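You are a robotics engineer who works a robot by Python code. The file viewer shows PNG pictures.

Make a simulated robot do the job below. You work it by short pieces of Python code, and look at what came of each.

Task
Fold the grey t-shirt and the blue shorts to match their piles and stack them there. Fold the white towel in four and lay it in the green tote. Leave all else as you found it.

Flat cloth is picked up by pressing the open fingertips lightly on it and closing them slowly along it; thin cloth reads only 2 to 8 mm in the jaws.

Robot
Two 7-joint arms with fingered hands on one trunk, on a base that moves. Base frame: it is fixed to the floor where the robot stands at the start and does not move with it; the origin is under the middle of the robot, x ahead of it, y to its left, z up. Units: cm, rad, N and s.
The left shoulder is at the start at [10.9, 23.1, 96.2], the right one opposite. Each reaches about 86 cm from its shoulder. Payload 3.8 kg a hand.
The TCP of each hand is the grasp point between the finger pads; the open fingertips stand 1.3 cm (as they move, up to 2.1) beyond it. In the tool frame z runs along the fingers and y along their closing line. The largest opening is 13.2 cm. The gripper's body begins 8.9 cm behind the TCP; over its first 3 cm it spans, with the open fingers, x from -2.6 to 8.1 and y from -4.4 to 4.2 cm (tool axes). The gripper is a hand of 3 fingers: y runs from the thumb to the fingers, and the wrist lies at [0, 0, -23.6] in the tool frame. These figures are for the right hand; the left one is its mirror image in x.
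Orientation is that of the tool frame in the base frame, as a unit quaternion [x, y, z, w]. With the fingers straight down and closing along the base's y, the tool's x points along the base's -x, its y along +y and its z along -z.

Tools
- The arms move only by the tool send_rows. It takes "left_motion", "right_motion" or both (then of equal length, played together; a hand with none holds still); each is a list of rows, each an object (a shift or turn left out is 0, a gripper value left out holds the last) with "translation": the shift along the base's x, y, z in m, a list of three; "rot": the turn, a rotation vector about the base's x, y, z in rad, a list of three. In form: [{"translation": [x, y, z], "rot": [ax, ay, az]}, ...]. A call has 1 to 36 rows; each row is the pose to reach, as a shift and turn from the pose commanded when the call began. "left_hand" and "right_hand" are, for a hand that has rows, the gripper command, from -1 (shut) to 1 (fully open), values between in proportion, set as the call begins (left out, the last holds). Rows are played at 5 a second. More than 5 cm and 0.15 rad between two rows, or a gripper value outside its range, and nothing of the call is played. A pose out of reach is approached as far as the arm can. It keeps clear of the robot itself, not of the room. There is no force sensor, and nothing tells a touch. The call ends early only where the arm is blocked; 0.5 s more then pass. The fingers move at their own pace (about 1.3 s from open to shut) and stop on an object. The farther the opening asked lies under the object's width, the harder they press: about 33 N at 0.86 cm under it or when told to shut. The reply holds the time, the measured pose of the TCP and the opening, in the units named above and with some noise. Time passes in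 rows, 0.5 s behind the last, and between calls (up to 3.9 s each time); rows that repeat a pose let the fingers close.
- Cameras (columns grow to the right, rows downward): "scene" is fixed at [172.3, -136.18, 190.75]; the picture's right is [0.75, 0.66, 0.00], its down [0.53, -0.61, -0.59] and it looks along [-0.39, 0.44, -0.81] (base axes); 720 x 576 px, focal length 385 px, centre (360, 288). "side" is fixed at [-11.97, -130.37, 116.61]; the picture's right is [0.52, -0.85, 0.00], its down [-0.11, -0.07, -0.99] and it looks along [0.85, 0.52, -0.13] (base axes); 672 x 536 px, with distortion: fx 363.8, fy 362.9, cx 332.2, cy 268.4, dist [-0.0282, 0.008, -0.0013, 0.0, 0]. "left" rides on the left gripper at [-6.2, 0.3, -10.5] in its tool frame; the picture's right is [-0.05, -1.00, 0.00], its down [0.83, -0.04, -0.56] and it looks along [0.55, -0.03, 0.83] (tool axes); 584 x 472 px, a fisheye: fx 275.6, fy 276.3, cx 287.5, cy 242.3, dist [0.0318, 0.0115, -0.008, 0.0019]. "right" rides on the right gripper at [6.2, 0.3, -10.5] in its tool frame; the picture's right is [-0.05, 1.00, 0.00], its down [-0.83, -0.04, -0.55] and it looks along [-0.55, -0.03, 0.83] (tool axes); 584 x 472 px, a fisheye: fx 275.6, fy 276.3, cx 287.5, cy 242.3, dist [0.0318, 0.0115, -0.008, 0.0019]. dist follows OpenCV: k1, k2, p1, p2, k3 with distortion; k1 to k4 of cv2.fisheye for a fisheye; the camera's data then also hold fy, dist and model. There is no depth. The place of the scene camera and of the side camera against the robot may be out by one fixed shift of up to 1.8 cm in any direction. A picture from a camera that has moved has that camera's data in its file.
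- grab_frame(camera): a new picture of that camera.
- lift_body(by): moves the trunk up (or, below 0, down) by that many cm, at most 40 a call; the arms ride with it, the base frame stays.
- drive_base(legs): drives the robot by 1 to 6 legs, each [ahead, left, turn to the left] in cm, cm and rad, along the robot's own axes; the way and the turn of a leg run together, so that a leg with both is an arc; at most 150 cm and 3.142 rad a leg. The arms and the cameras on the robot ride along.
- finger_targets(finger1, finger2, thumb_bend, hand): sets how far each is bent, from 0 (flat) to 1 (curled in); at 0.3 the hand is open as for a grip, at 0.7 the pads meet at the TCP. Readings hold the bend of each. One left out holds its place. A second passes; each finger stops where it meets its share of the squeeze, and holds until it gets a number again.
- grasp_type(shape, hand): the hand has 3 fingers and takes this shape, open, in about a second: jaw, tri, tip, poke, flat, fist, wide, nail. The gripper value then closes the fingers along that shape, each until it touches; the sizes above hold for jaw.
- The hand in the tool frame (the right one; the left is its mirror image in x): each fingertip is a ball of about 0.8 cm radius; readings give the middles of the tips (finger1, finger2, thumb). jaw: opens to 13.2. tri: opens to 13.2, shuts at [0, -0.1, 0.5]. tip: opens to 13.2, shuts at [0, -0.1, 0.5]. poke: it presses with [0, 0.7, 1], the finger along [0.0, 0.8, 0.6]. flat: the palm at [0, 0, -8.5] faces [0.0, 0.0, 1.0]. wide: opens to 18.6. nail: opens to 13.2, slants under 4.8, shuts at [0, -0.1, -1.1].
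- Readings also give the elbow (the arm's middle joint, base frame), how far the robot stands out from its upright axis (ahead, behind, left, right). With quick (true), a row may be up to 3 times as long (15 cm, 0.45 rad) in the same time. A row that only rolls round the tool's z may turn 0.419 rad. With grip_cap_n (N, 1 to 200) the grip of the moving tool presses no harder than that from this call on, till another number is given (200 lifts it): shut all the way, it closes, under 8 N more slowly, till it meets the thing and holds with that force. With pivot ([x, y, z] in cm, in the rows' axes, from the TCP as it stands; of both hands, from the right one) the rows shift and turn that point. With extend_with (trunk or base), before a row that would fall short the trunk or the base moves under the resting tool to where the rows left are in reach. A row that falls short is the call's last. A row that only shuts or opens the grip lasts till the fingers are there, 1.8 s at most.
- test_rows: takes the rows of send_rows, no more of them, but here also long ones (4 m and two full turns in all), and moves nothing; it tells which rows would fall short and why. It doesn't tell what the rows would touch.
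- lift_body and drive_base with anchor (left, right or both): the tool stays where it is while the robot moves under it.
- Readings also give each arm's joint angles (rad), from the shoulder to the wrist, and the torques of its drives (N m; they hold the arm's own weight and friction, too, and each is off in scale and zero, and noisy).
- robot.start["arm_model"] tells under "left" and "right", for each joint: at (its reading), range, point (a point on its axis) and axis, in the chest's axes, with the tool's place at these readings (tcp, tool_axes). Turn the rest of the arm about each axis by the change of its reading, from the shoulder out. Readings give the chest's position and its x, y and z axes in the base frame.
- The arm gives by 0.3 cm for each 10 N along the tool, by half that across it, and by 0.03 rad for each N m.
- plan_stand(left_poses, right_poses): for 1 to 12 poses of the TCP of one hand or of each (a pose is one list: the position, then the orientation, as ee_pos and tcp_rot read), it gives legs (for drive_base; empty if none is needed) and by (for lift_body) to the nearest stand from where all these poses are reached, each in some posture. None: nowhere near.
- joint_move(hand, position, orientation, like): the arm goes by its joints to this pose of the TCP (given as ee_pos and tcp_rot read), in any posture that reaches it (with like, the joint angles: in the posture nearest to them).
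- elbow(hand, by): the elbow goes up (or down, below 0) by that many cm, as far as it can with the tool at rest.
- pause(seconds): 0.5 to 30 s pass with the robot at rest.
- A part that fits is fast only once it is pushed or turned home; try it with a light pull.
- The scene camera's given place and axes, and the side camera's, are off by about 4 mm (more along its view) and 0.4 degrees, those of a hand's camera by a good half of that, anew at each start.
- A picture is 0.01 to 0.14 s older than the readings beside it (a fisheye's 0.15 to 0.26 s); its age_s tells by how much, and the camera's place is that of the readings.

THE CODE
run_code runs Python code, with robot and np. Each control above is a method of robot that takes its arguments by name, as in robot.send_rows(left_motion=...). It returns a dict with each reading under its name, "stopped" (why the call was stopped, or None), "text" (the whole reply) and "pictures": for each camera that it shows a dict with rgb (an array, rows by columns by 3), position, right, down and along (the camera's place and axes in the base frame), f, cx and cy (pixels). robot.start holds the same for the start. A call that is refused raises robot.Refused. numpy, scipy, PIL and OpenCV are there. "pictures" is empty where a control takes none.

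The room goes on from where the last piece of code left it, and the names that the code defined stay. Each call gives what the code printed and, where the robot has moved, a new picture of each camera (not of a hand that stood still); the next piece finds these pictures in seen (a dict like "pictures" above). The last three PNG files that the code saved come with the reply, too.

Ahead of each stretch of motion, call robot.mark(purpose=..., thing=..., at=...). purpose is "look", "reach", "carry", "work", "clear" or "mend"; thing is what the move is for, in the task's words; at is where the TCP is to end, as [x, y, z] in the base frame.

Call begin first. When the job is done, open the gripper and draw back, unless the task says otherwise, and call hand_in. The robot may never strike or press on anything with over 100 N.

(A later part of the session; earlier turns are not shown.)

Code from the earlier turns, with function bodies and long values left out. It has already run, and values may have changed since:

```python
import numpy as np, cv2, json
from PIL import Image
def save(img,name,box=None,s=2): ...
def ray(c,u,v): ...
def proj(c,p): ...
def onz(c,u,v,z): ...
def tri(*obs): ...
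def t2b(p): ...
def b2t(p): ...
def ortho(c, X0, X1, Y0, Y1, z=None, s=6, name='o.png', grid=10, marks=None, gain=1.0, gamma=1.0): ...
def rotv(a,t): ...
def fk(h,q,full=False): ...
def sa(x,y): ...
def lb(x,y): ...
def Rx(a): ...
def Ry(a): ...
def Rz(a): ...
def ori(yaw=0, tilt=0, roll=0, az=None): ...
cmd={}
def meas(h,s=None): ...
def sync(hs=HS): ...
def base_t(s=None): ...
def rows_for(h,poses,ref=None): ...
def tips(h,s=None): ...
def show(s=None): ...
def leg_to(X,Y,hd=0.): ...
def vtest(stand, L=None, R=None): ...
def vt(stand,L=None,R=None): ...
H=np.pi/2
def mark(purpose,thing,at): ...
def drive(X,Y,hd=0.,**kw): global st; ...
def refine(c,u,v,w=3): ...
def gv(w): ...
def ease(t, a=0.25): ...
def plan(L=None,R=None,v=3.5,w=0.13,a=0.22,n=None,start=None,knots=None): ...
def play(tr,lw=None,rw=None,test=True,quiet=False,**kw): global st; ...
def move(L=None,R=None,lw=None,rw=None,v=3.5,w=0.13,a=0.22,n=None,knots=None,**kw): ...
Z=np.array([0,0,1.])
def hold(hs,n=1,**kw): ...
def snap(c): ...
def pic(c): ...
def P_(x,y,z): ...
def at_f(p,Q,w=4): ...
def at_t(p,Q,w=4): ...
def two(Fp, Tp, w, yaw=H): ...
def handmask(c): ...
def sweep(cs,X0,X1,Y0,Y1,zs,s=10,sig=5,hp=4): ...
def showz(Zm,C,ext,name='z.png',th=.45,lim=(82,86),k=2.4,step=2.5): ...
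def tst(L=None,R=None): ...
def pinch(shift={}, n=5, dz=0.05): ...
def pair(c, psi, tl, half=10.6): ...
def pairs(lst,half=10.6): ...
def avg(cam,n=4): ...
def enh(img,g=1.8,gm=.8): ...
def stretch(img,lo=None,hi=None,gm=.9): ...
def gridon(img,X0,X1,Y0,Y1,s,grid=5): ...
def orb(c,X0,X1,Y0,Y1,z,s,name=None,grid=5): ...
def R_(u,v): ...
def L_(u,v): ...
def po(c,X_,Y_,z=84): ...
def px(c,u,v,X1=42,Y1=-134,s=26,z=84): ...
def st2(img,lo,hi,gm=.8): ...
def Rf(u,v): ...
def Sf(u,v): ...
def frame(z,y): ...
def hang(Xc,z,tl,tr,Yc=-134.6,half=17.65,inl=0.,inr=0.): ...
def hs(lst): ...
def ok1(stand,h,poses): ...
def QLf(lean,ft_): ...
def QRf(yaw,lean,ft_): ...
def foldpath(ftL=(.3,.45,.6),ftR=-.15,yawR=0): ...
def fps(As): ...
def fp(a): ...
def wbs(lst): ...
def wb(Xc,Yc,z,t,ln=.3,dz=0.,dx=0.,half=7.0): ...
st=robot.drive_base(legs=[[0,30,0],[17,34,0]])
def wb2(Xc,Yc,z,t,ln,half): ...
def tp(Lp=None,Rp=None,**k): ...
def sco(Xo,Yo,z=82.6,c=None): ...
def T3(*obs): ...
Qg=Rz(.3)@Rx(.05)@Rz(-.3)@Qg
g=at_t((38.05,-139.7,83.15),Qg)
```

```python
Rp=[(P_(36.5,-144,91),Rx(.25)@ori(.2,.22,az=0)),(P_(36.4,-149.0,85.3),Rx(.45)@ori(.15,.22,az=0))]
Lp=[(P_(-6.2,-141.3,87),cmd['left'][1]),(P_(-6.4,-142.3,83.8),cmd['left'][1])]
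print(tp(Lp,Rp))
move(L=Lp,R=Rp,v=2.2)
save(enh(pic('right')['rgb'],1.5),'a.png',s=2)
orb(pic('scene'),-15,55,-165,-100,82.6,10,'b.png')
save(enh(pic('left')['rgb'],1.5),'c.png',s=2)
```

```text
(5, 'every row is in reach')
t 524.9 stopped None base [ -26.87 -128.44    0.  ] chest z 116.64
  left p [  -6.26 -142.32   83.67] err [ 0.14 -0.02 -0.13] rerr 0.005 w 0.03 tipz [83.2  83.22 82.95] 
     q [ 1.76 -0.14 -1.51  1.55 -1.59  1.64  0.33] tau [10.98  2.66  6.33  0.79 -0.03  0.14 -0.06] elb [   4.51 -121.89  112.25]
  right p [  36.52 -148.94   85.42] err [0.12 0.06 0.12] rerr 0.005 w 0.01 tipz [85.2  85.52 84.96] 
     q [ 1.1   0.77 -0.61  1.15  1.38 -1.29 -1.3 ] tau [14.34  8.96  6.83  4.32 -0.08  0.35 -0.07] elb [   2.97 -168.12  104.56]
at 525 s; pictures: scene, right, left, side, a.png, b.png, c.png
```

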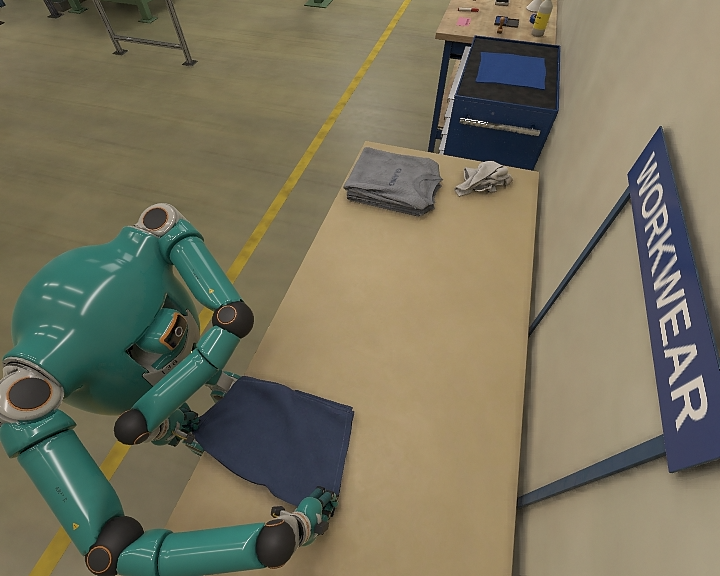

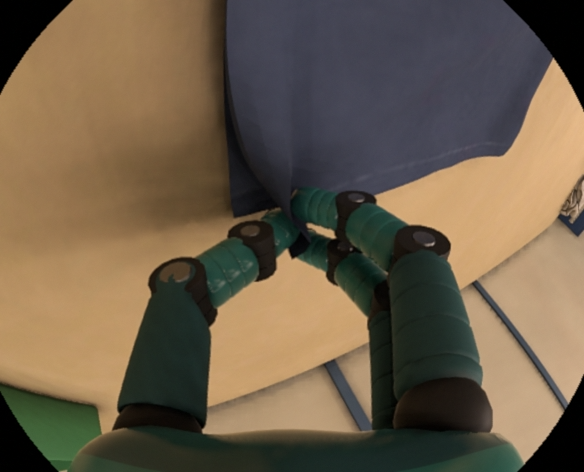

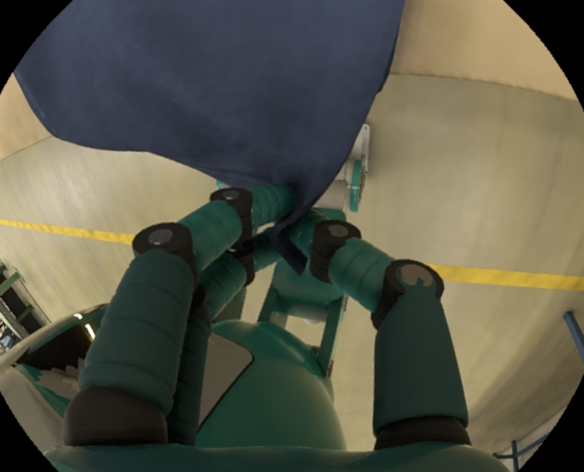

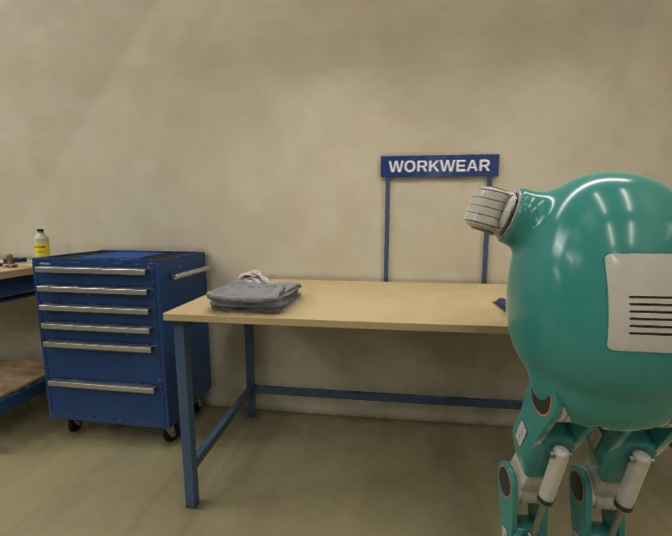

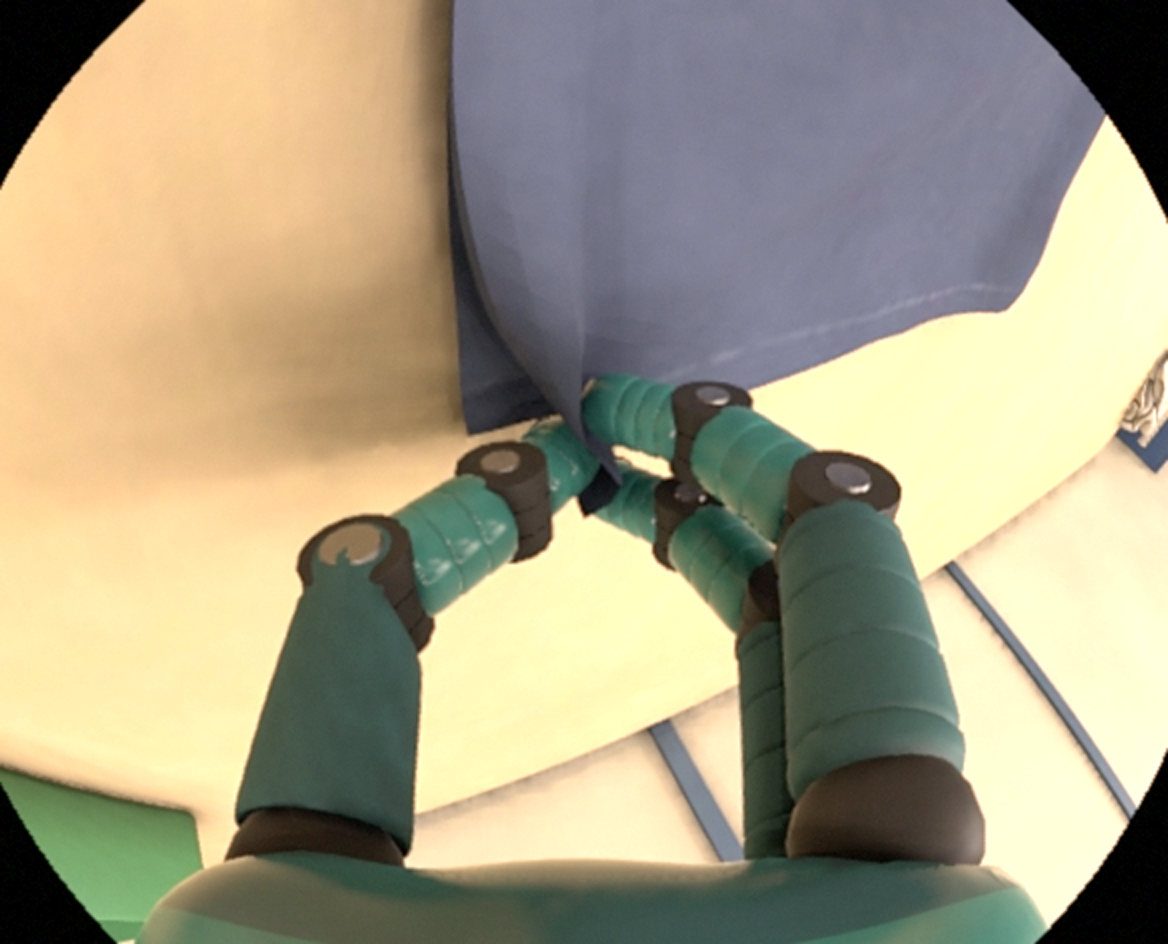

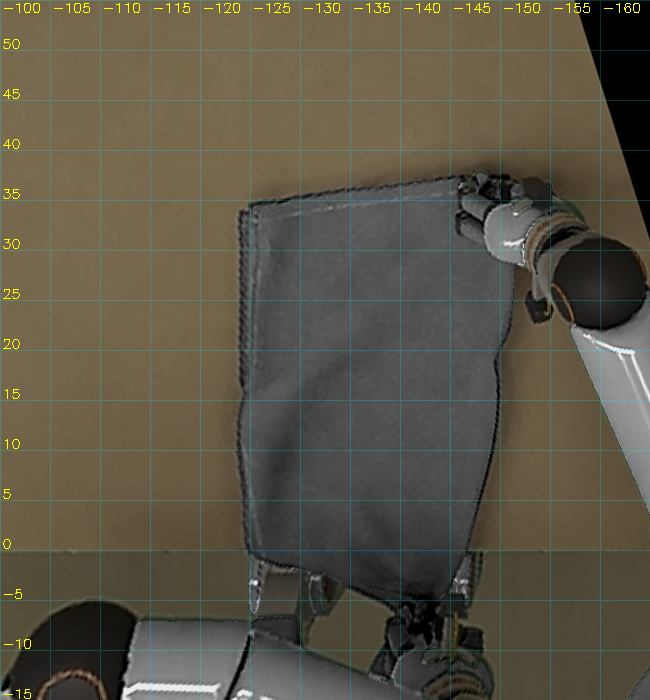

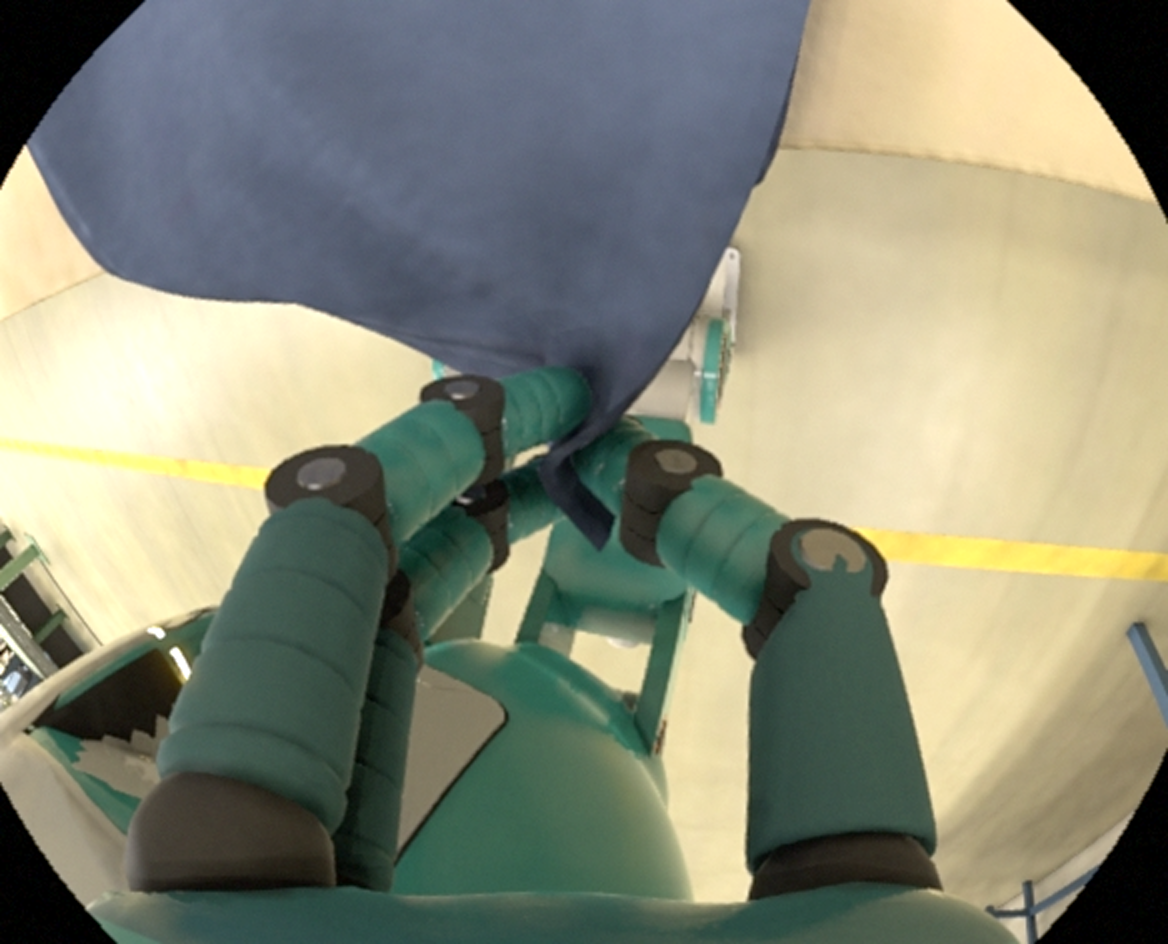

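```python
rc=pic('right'); sc=avg('scene',4)
print(b2t(onz(rc,234,217,82.4)), tips('right'))
a=ortho(rc,20,45,-158,-118,z=82.6,s=24,name=None,grid=0,gain=1.6,gamma=.85); a=gridon(a,20,45,-158,-118,24,2)
Image.fromarray(a).save('a.png')
orb(sc,-10,45,-160,-115,82.6,16,'b.png');
```

```text
[  37.68 -150.6    82.4 ] [[  35.31 -147.97   85.2 ]
 [  37.7  -147.95   85.52]
 [  36.68 -149.06   84.96]]
at 525 s; pictures: a.png, b.png
```

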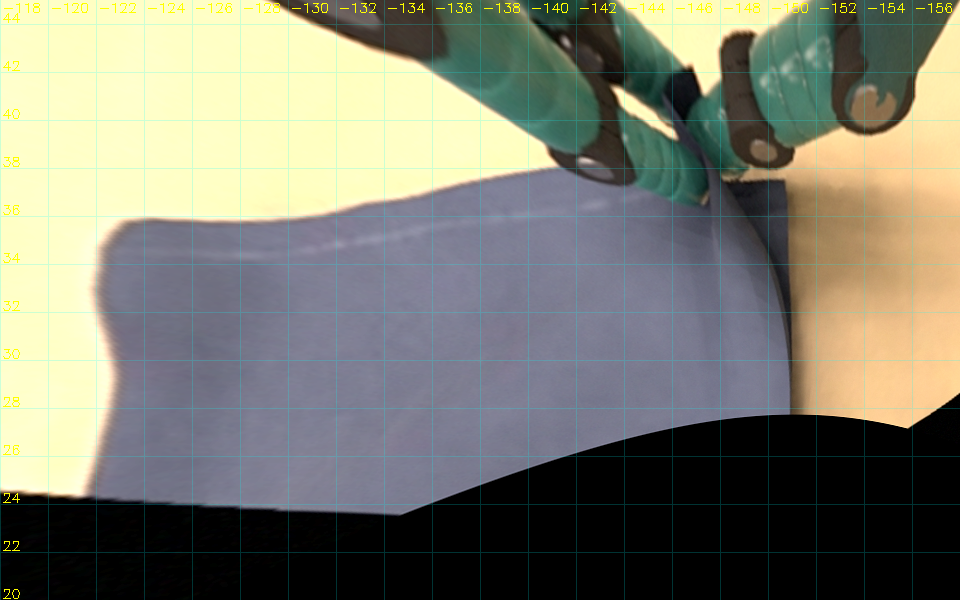

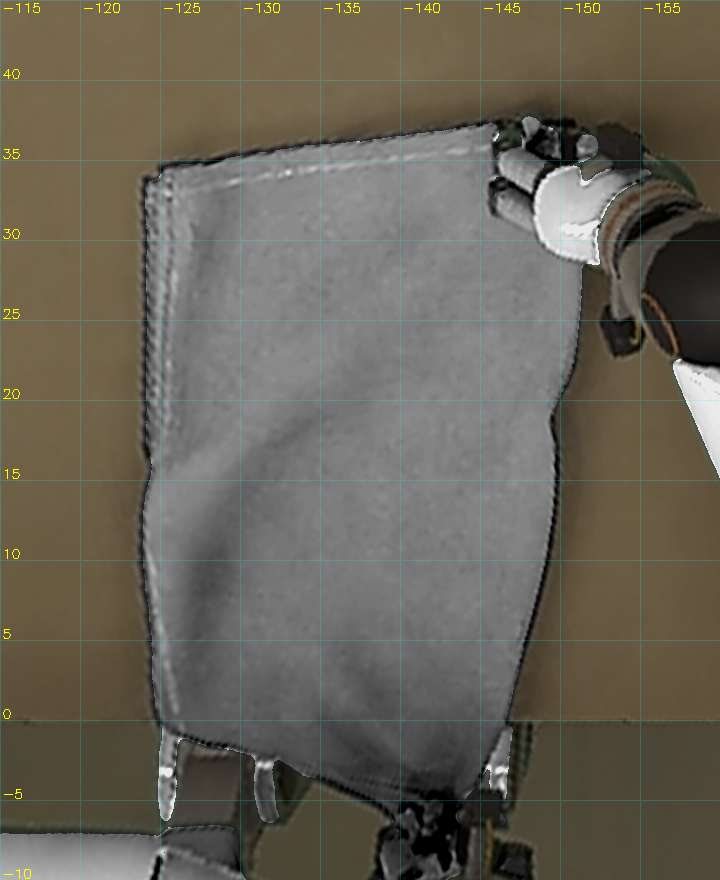

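```python
QR=cmd['right'][1]; QL=cmd['left'][1]
move(R=[(P_(36.3,-149.4,84.4),QR)],L=[(P_(-6.4,-142.5,82.6),QL)],n=2,quiet=True)
mark('clear','blue shorts',(32,-144,95))
move(R=[(P_(36.3,-150.4,84.9),QR)],L=[(P_(-6.6,-143.3,82.9),QL)],n=3,lw=3,rw=3,quiet=True)
Rp=[(P_(36.3,-152.3,87.5),QR),(P_(35,-150,92),Rx(.2)@ori(.6,.2,az=0)),(P_(33,-145.5,95),ori(1.2,.12,az=0)),(P_(31.5,-142.5,95),ori(H+.1,.1,az=0))]
Lp=[(P_(-7,-145,86.5),QL),(P_(-2,-140,94),Rx(.15)@ori(.3,0)),(P_(14,-128,97),ori(1.1,0.05,az=0)),(P_(28.5,-122,95),ori(H+.1,.1,az=0))]
print(tp(Lp,Rp))
move(L=Lp,R=Rp,lw=3,rw=3)
orb(avg('scene',3),-10,45,-160,-115,82.6,16,'b.png');
```

```text
(21, 'every row is in reach')
t 531.8 stopped None base [ -26.86 -128.44    0.  ] chest z 116.58
  left p [  28.65 -122.12   94.94] err [ 0.15 -0.12 -0.06] rerr 0.004 w 3.12 tipz [94.22 94.24 94.77] 
     q [ 1.67  0.67 -1.22  1.39 -1.68  1.56  1.16] tau [17.41  5.27  6.6   0.21 -0.13 -0.02 -0.1 ] elb [  9.07 -97.69 117.51]
  right p [  31.52 -142.45   94.94] err [ 0.02  0.05 -0.06] rerr 0.005 w 3.04 tipz [94.11 94.25 94.8 ] 
     q [ 1.49  0.73 -0.94  1.35  1.29 -1.69 -2.38] tau [15.81  6.14  7.79  3.18 -0.22  0.06 -0.06] elb [   8.24 -163.19  113.22]
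at 532 s; pictures: scene, right, left, side, b.png
```

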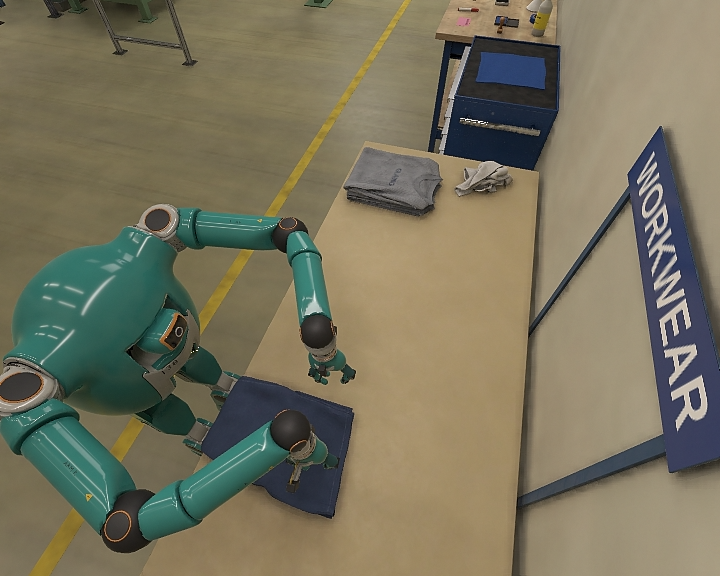

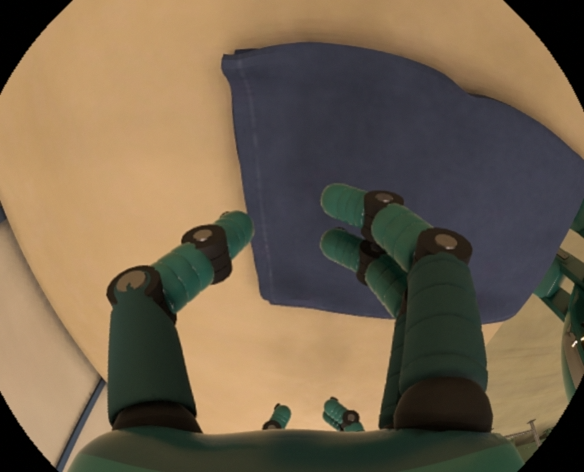

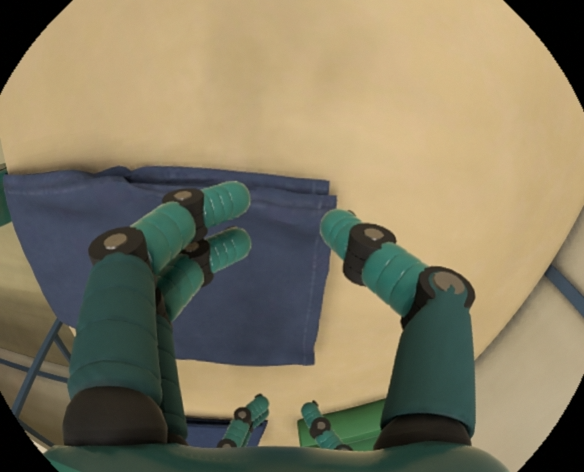

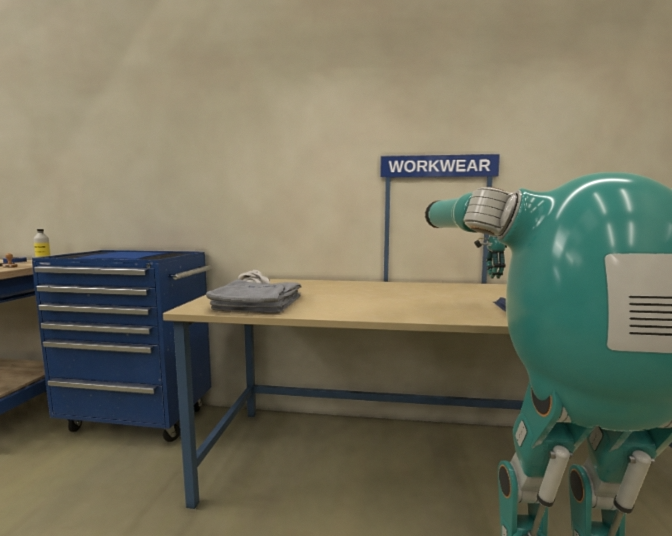

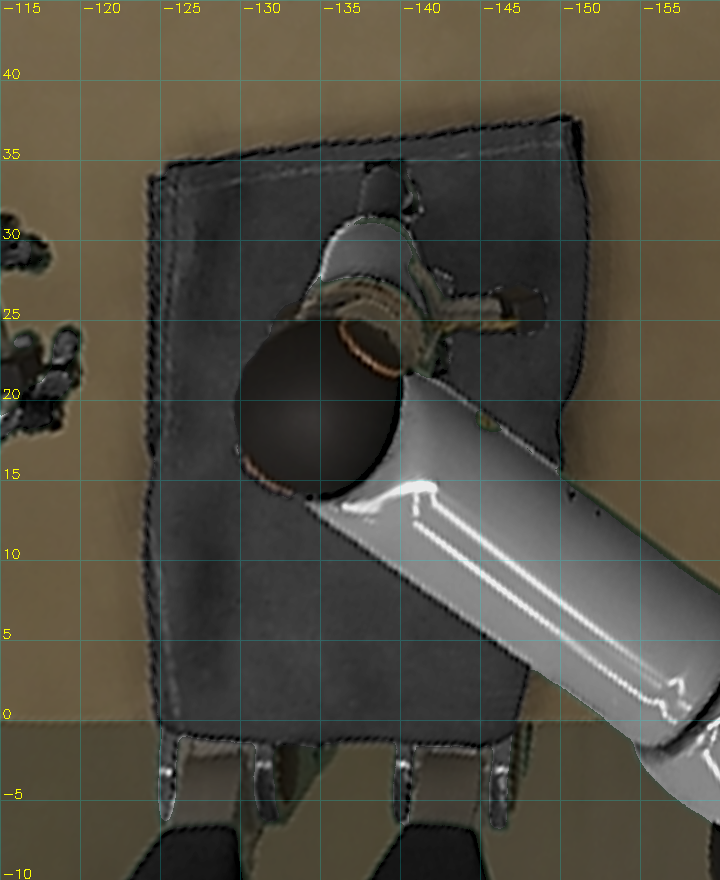

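```python
lc=avg('left',3); rc=avg('right',3); sc=avg('scene',4)
a=ortho(lc,10,42,-140,-118,z=82.8,s=28,name=None,grid=0,gain=1.9,gamma=.85); a=gridon(a,10,42,-140,-118,28,2)
b=ortho(rc,10,42,-156,-134,z=82.8,s=28,name=None,grid=0,gain=1.9,gamma=.85); b=gridon(b,10,42,-156,-134,28,2)
Image.fromarray(np.hstack([a,b])).save('a.png')
save(enh(rc['rgb'],2.2),'b.png',box=(200,25,300,110),s=8)
save(enh(lc['rgb'],2.2),'c.png',box=(90,150,360,240),s=6)
```

```text
at 532 s; pictures: a.png, b.png, c.png
```

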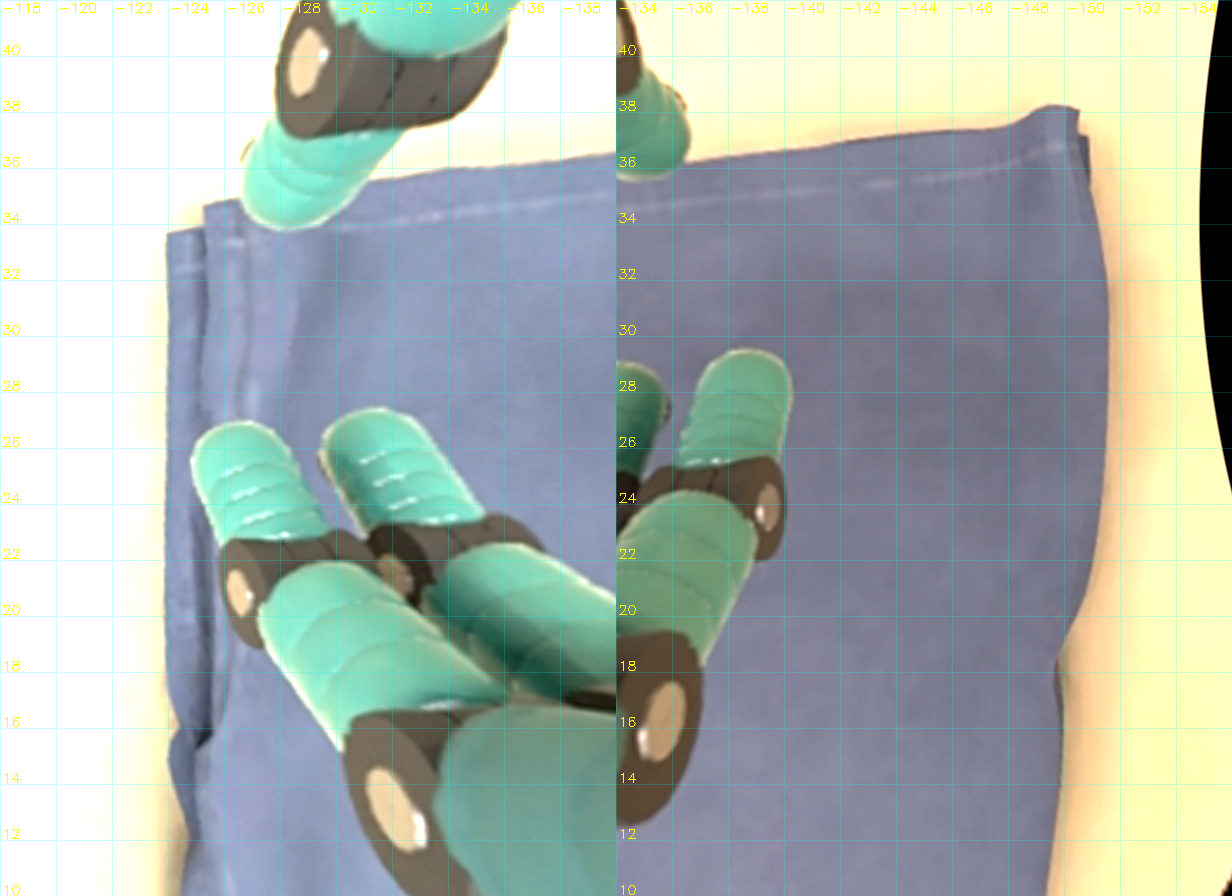

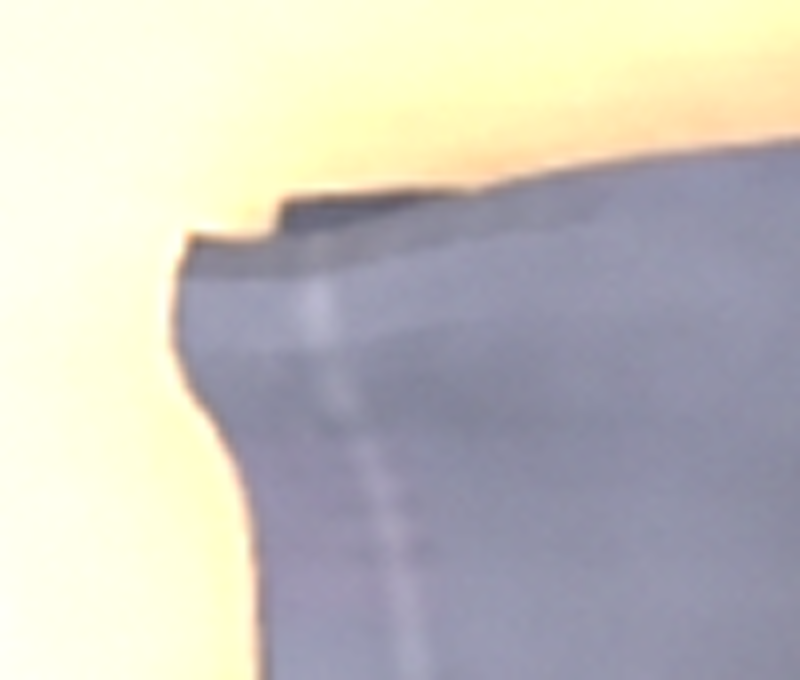

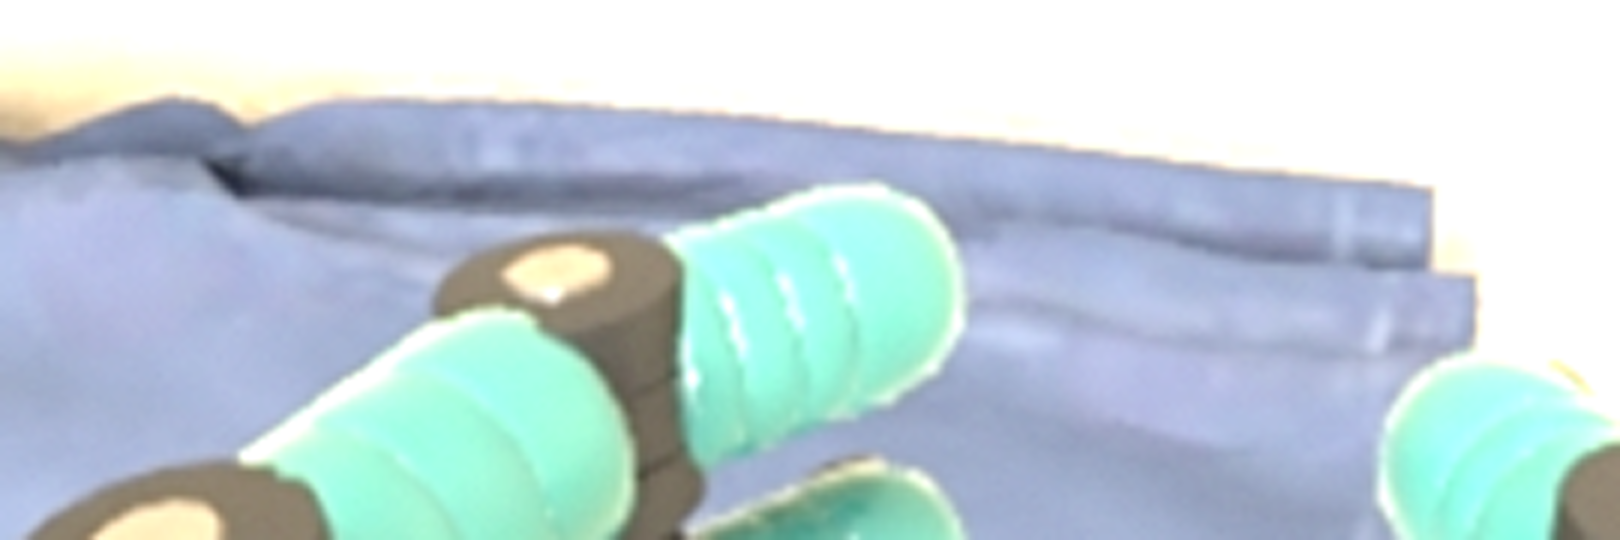

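```python
Qh=ori(H+.12,-.055,az=.12)
gl=at_t((36.25,-127.7,83.02),Qh,5); gr=at_t((38.65,-147.6,83.02),Qh,5)
print(gl[0],gr[0],gl[0]+Qh@np.array([0,3.35,.5]))
stand=(-20.5,-135,0)
def hem(Xc,z,t,ps=.12,half=10.03,Yc=-138.0):
    Q=ori(H+ps,t,az=ps); d=np.array([-np.sin(ps),np.cos(ps),0])*half; c=P_(Xc,Yc,z)
    return (c+d,Q),(c-d,Q)
seq=[hem(33,86,.1),hem(44,88,.35,.06),hem(40,97,.2,.04),hem(27,102,0,0),hem(14,96,-.3,-.04),hem(8,85,-.6,-.05)]
print(vt(stand,L=[gl]+[s[0] for s in seq],R=[gr]+[s[1] for s in seq]))
```

```text
[  32.9  -128.1    83.64] [  35.3  -148.     83.64] [  29.55 -128.51   83.32]
every row is in reach
at 532 s; pictures: scene, side
```

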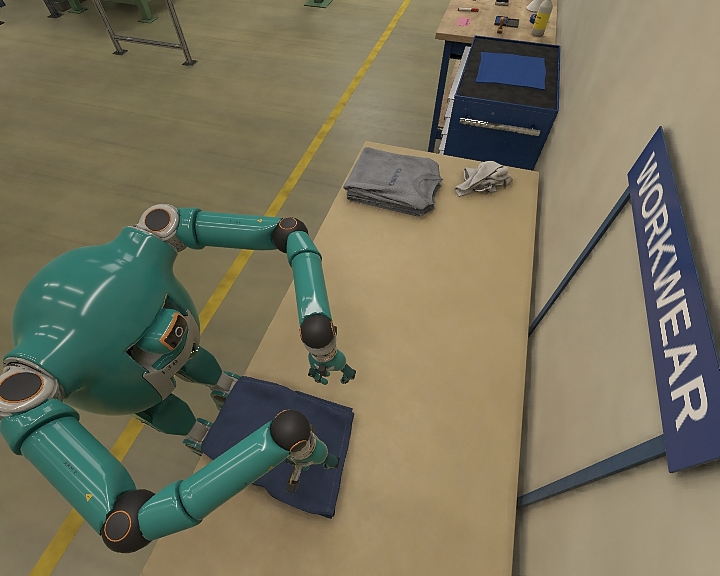

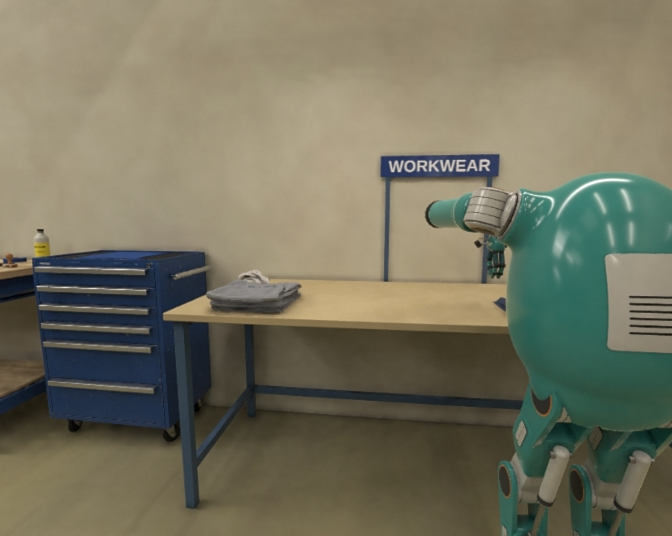

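```python
mark('reach','blue shorts',gr[0])
drive(-20.5,-135)
move(L=[gl],R=[gr],lw=5,rw=5,v=2.5)
print(tips('left'),tips('right'))
a=enh(pic('left')['rgb'],1.7)[100:330,130:450]; b=enh(pic('right')['rgb'],1.7)[100:330,130:450]
save(np.hstack([a,b]),'a.png',s=3)
```

```text
t 533.6 stopped None base [ -20.27 -135.24    0.  ] chest z 116.7
  left p [  34.96 -128.65   94.89] err [0. 0. 0.] rerr 0.000 w 3.12 tipz [94.16 94.18 94.72] 
     q [ 1.67  0.67 -1.22  1.39 -1.68  1.56  1.16] tau [17.82  4.96  6.75 -0.01 -0.11 -0.01 -0.1 ] elb [  15.6  -104.06  117.81]
  right p [  37.79 -149.18   95.  ] err [0. 0. 0.] rerr 0.000 w 3.04 tipz [94.18 94.32 94.85] 
     q [ 1.49  0.73 -0.94  1.35  1.29 -1.7  -2.38] tau [16.25  6.29  7.39  2.52 -0.25  0.07 -0.01] elb [  14.19 -169.55  113.66]
t 535.3 stopped None base [ -20.26 -135.24    0.  ] chest z 116.71
  left p [  32.84 -128.12   83.72] err [-0.06 -0.01  0.08] rerr 0.005 w 4.98 tipz [83.38 83.5  83.08] 
     q [ 1.51  0.58 -1.27  1.25 -1.67  1.47  1.08] tau [16.41  5.12  5.8   0.94  0.05  0.07 -0.08] elb [  15.15 -105.01  111.6 ]
  right p [  35.3  -148.03   83.82] err [-0.   -0.03  0.18] rerr 0.003 w 4.96 tipz [83.41 83.55 83.2 ] 
     q [ 1.36  0.6  -1.01  1.19  1.28 -1.62 -2.46] tau [14.69  4.11  6.04  2.87 -0.1   0.02  0.02] elb [  13.85 -167.41  107.95]
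[[  29.42 -127.37   83.38]
 [  29.67 -129.64   83.5 ]
 [  36.17 -127.65   83.08]] [[  32.09 -149.62   83.41]
 [  31.9  -147.21   83.55]
 [  38.73 -147.57   83.2 ]]
at 535 s; pictures: scene, right, left, side, a.png
```

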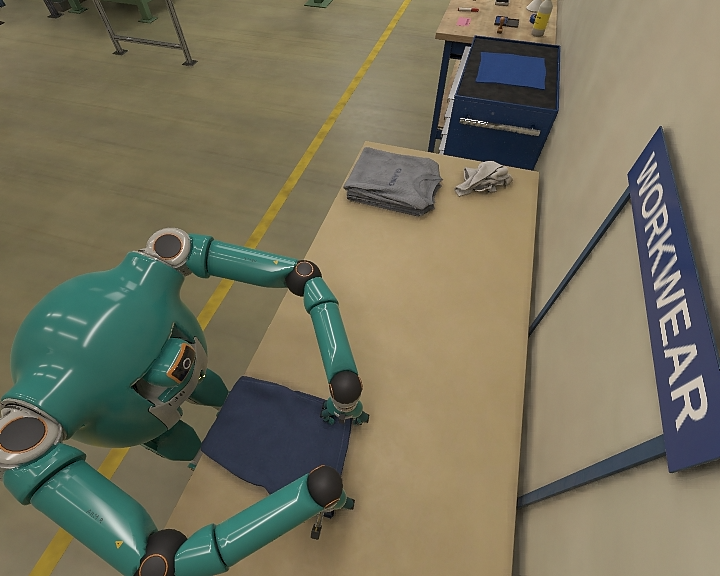

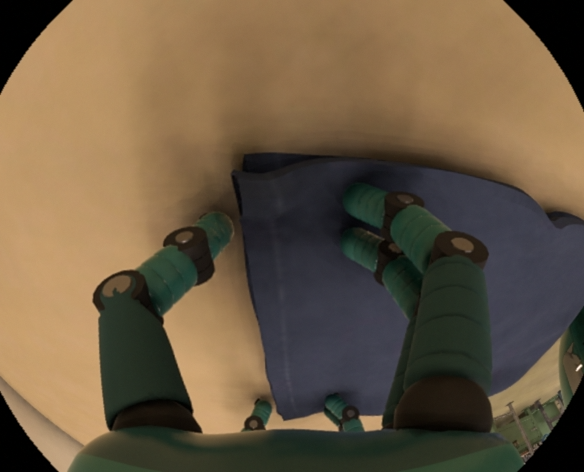

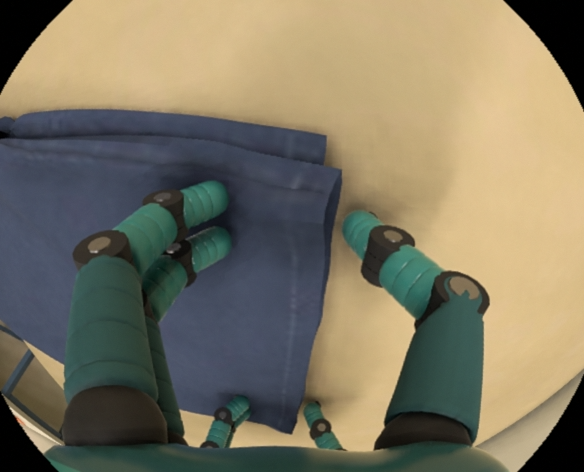

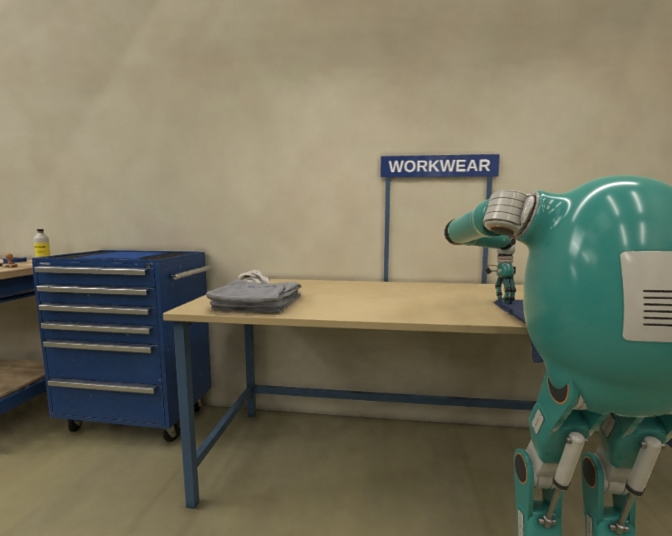

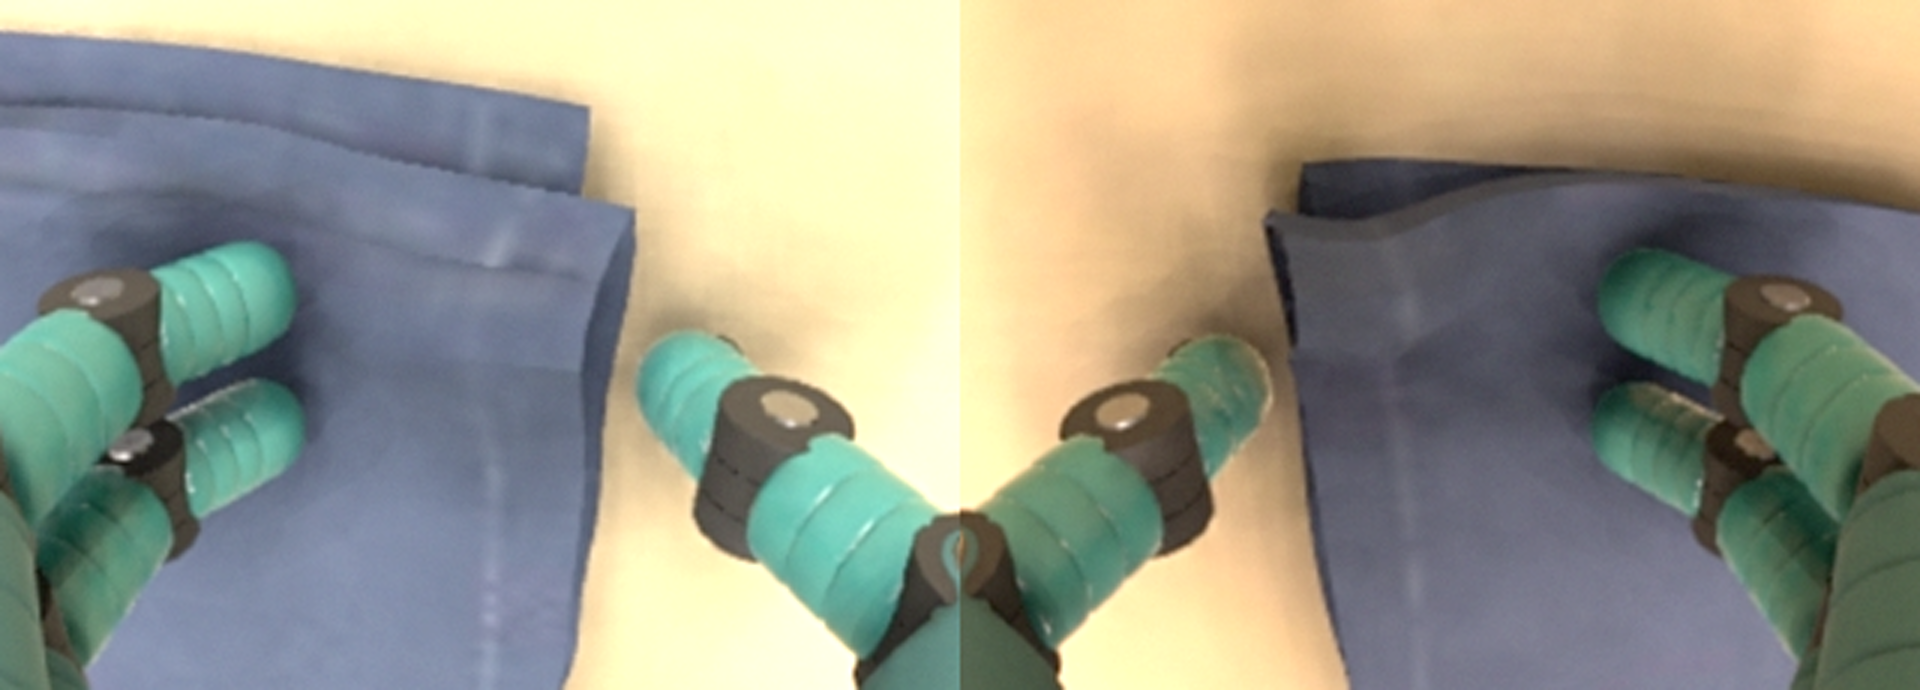

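```python
mark('work','blue shorts',(8,-148,85))
sh=np.array([-2.0,-.24,0])
tr={}
for h,dz in (('left',-.15),('right',-.25)):
    tr[h]=[(cmd[h][0]+sh*f+Z*dz*min(1,2.5*f+.2),cmd[h][1]) for f in (.1,.3,.5,.7,.88,1)]
play(tr,test=False,quiet=True,grip_cap_n=7,lw=0,rw=0)
print(st['left_width'],st['right_width'])
hold(['left','right'],1,grip_cap_n=25,lw=0,rw=0,quiet=True)
Q=ori(H+.12,.15,az=.12)
move(L=[(cmd['left'][0]+P_(1.5,.2,3.5),Q)],R=[(cmd['right'][0]+P_(1.5,.1,3.6),Q)],v=1.8)
a=enh(pic('left')['rgb'],1.7)[70:330,130:450]; b=enh(pic('right')['rgb'],1.7)[70:330,130:450]
save(np.hstack([a,b]),'a.png',s=3)
```

```text
0.92 0.77
t 539.8 stopped None base [ -20.26 -135.24    0.  ] chest z 116.71
  left p [  32.39 -128.06   86.96] err [-0.02  0.09 -0.03] rerr 0.004 w 0.27 tipz [86.34 86.3  86.81] 
     q [ 1.54  0.69 -1.29  1.55 -1.83  1.43  1.31] tau [17.1   4.85  6.99  0.29 -0.35 -0.01 -0.12] elb [  15.   -102.17  113.23]
  right p [  34.77 -148.12   86.78] err [-0.03  0.02 -0.21] rerr 0.005 w 0.06 tipz [86.13 86.17 86.42] 
     q [ 1.31  0.74 -0.98  1.53  1.17 -1.56 -2.28] tau [14.83  5.48  8.05  2.83 -0.59  0.12 -0.03] elb [  12.31 -171.8   108.42]
at 540 s; pictures: scene, right, left, side, a.png
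```

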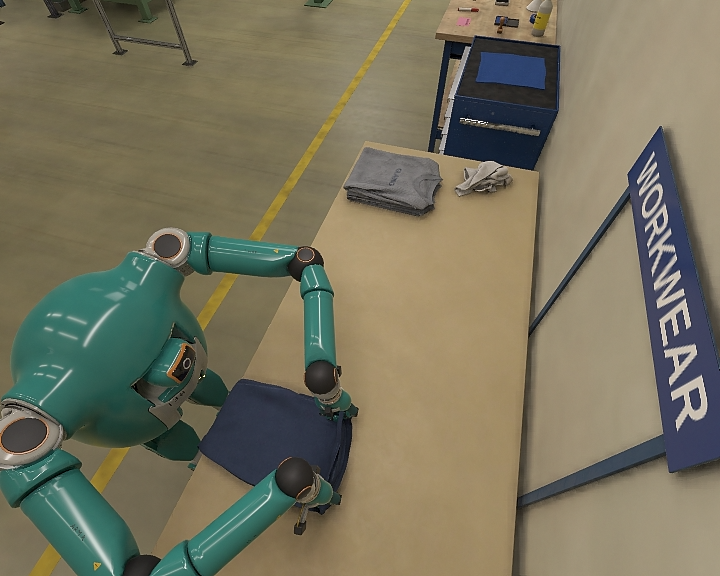

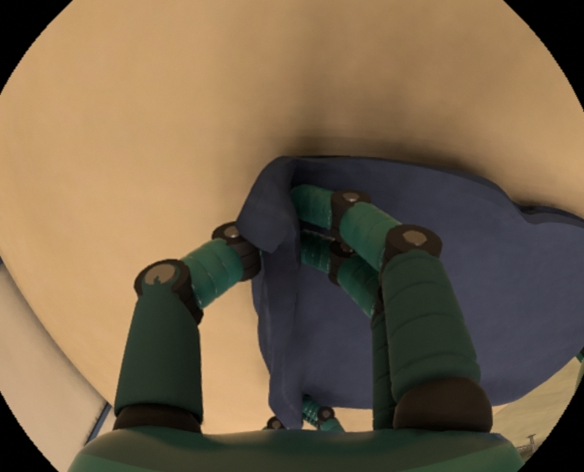

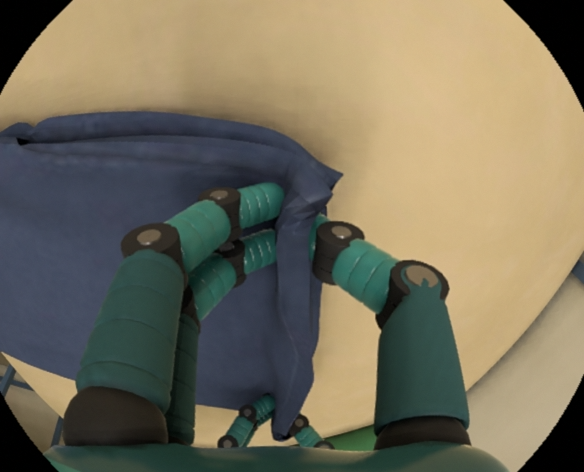

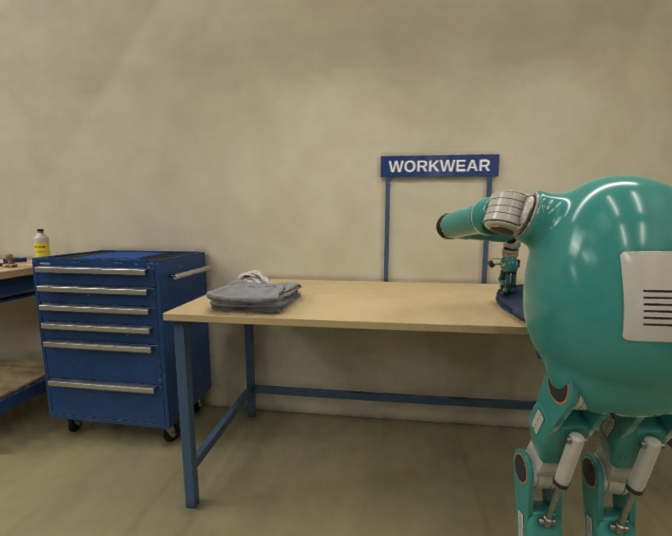

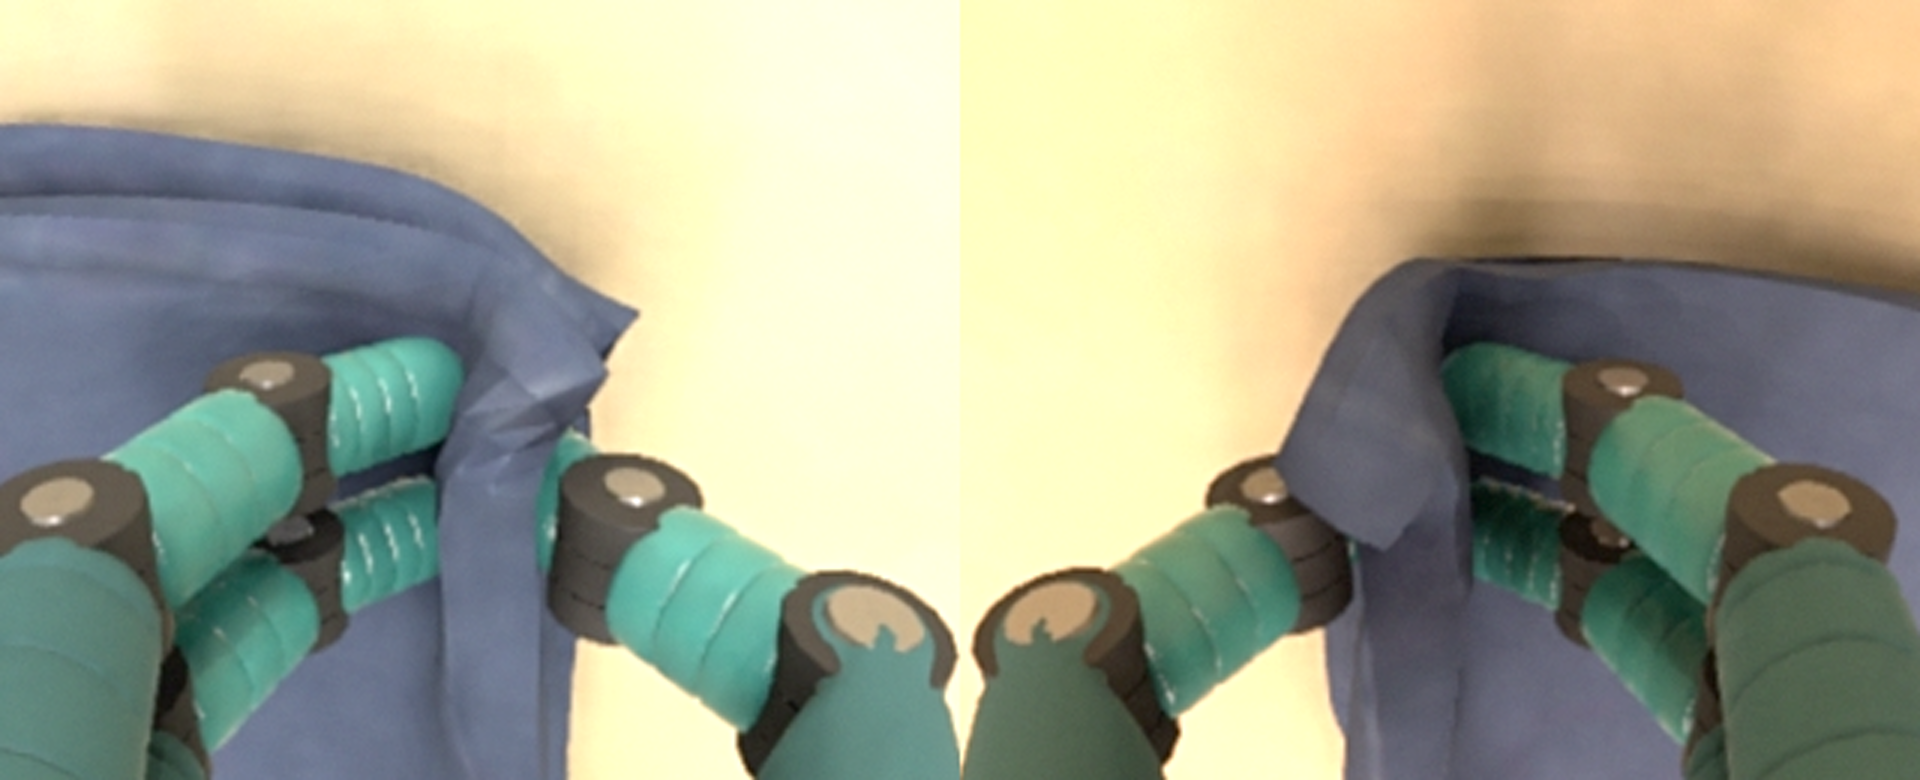

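```python
lc=avg('left',3); rc=avg('right',3); sc=avg('scene',5)
print(proj(lc,t2b(P_(33.8,-124,82.4))),proj(rc,t2b(P_(37.3,-150.8,82.4))))
save(stretch(sc['rgb'][380:545,280:390]),'a.png',s=7)
a=st2(lc['rgb'],10,110)[90:472,200:420]; b=st2(rc['rgb'],10,90)[90:472,160:380]
save(np.hstack([a,b]),'b.png',s=3.5)
```

```text
[315.74 122.75] [256.98 137.74]
at 540 s; pictures: a.png, b.png
```

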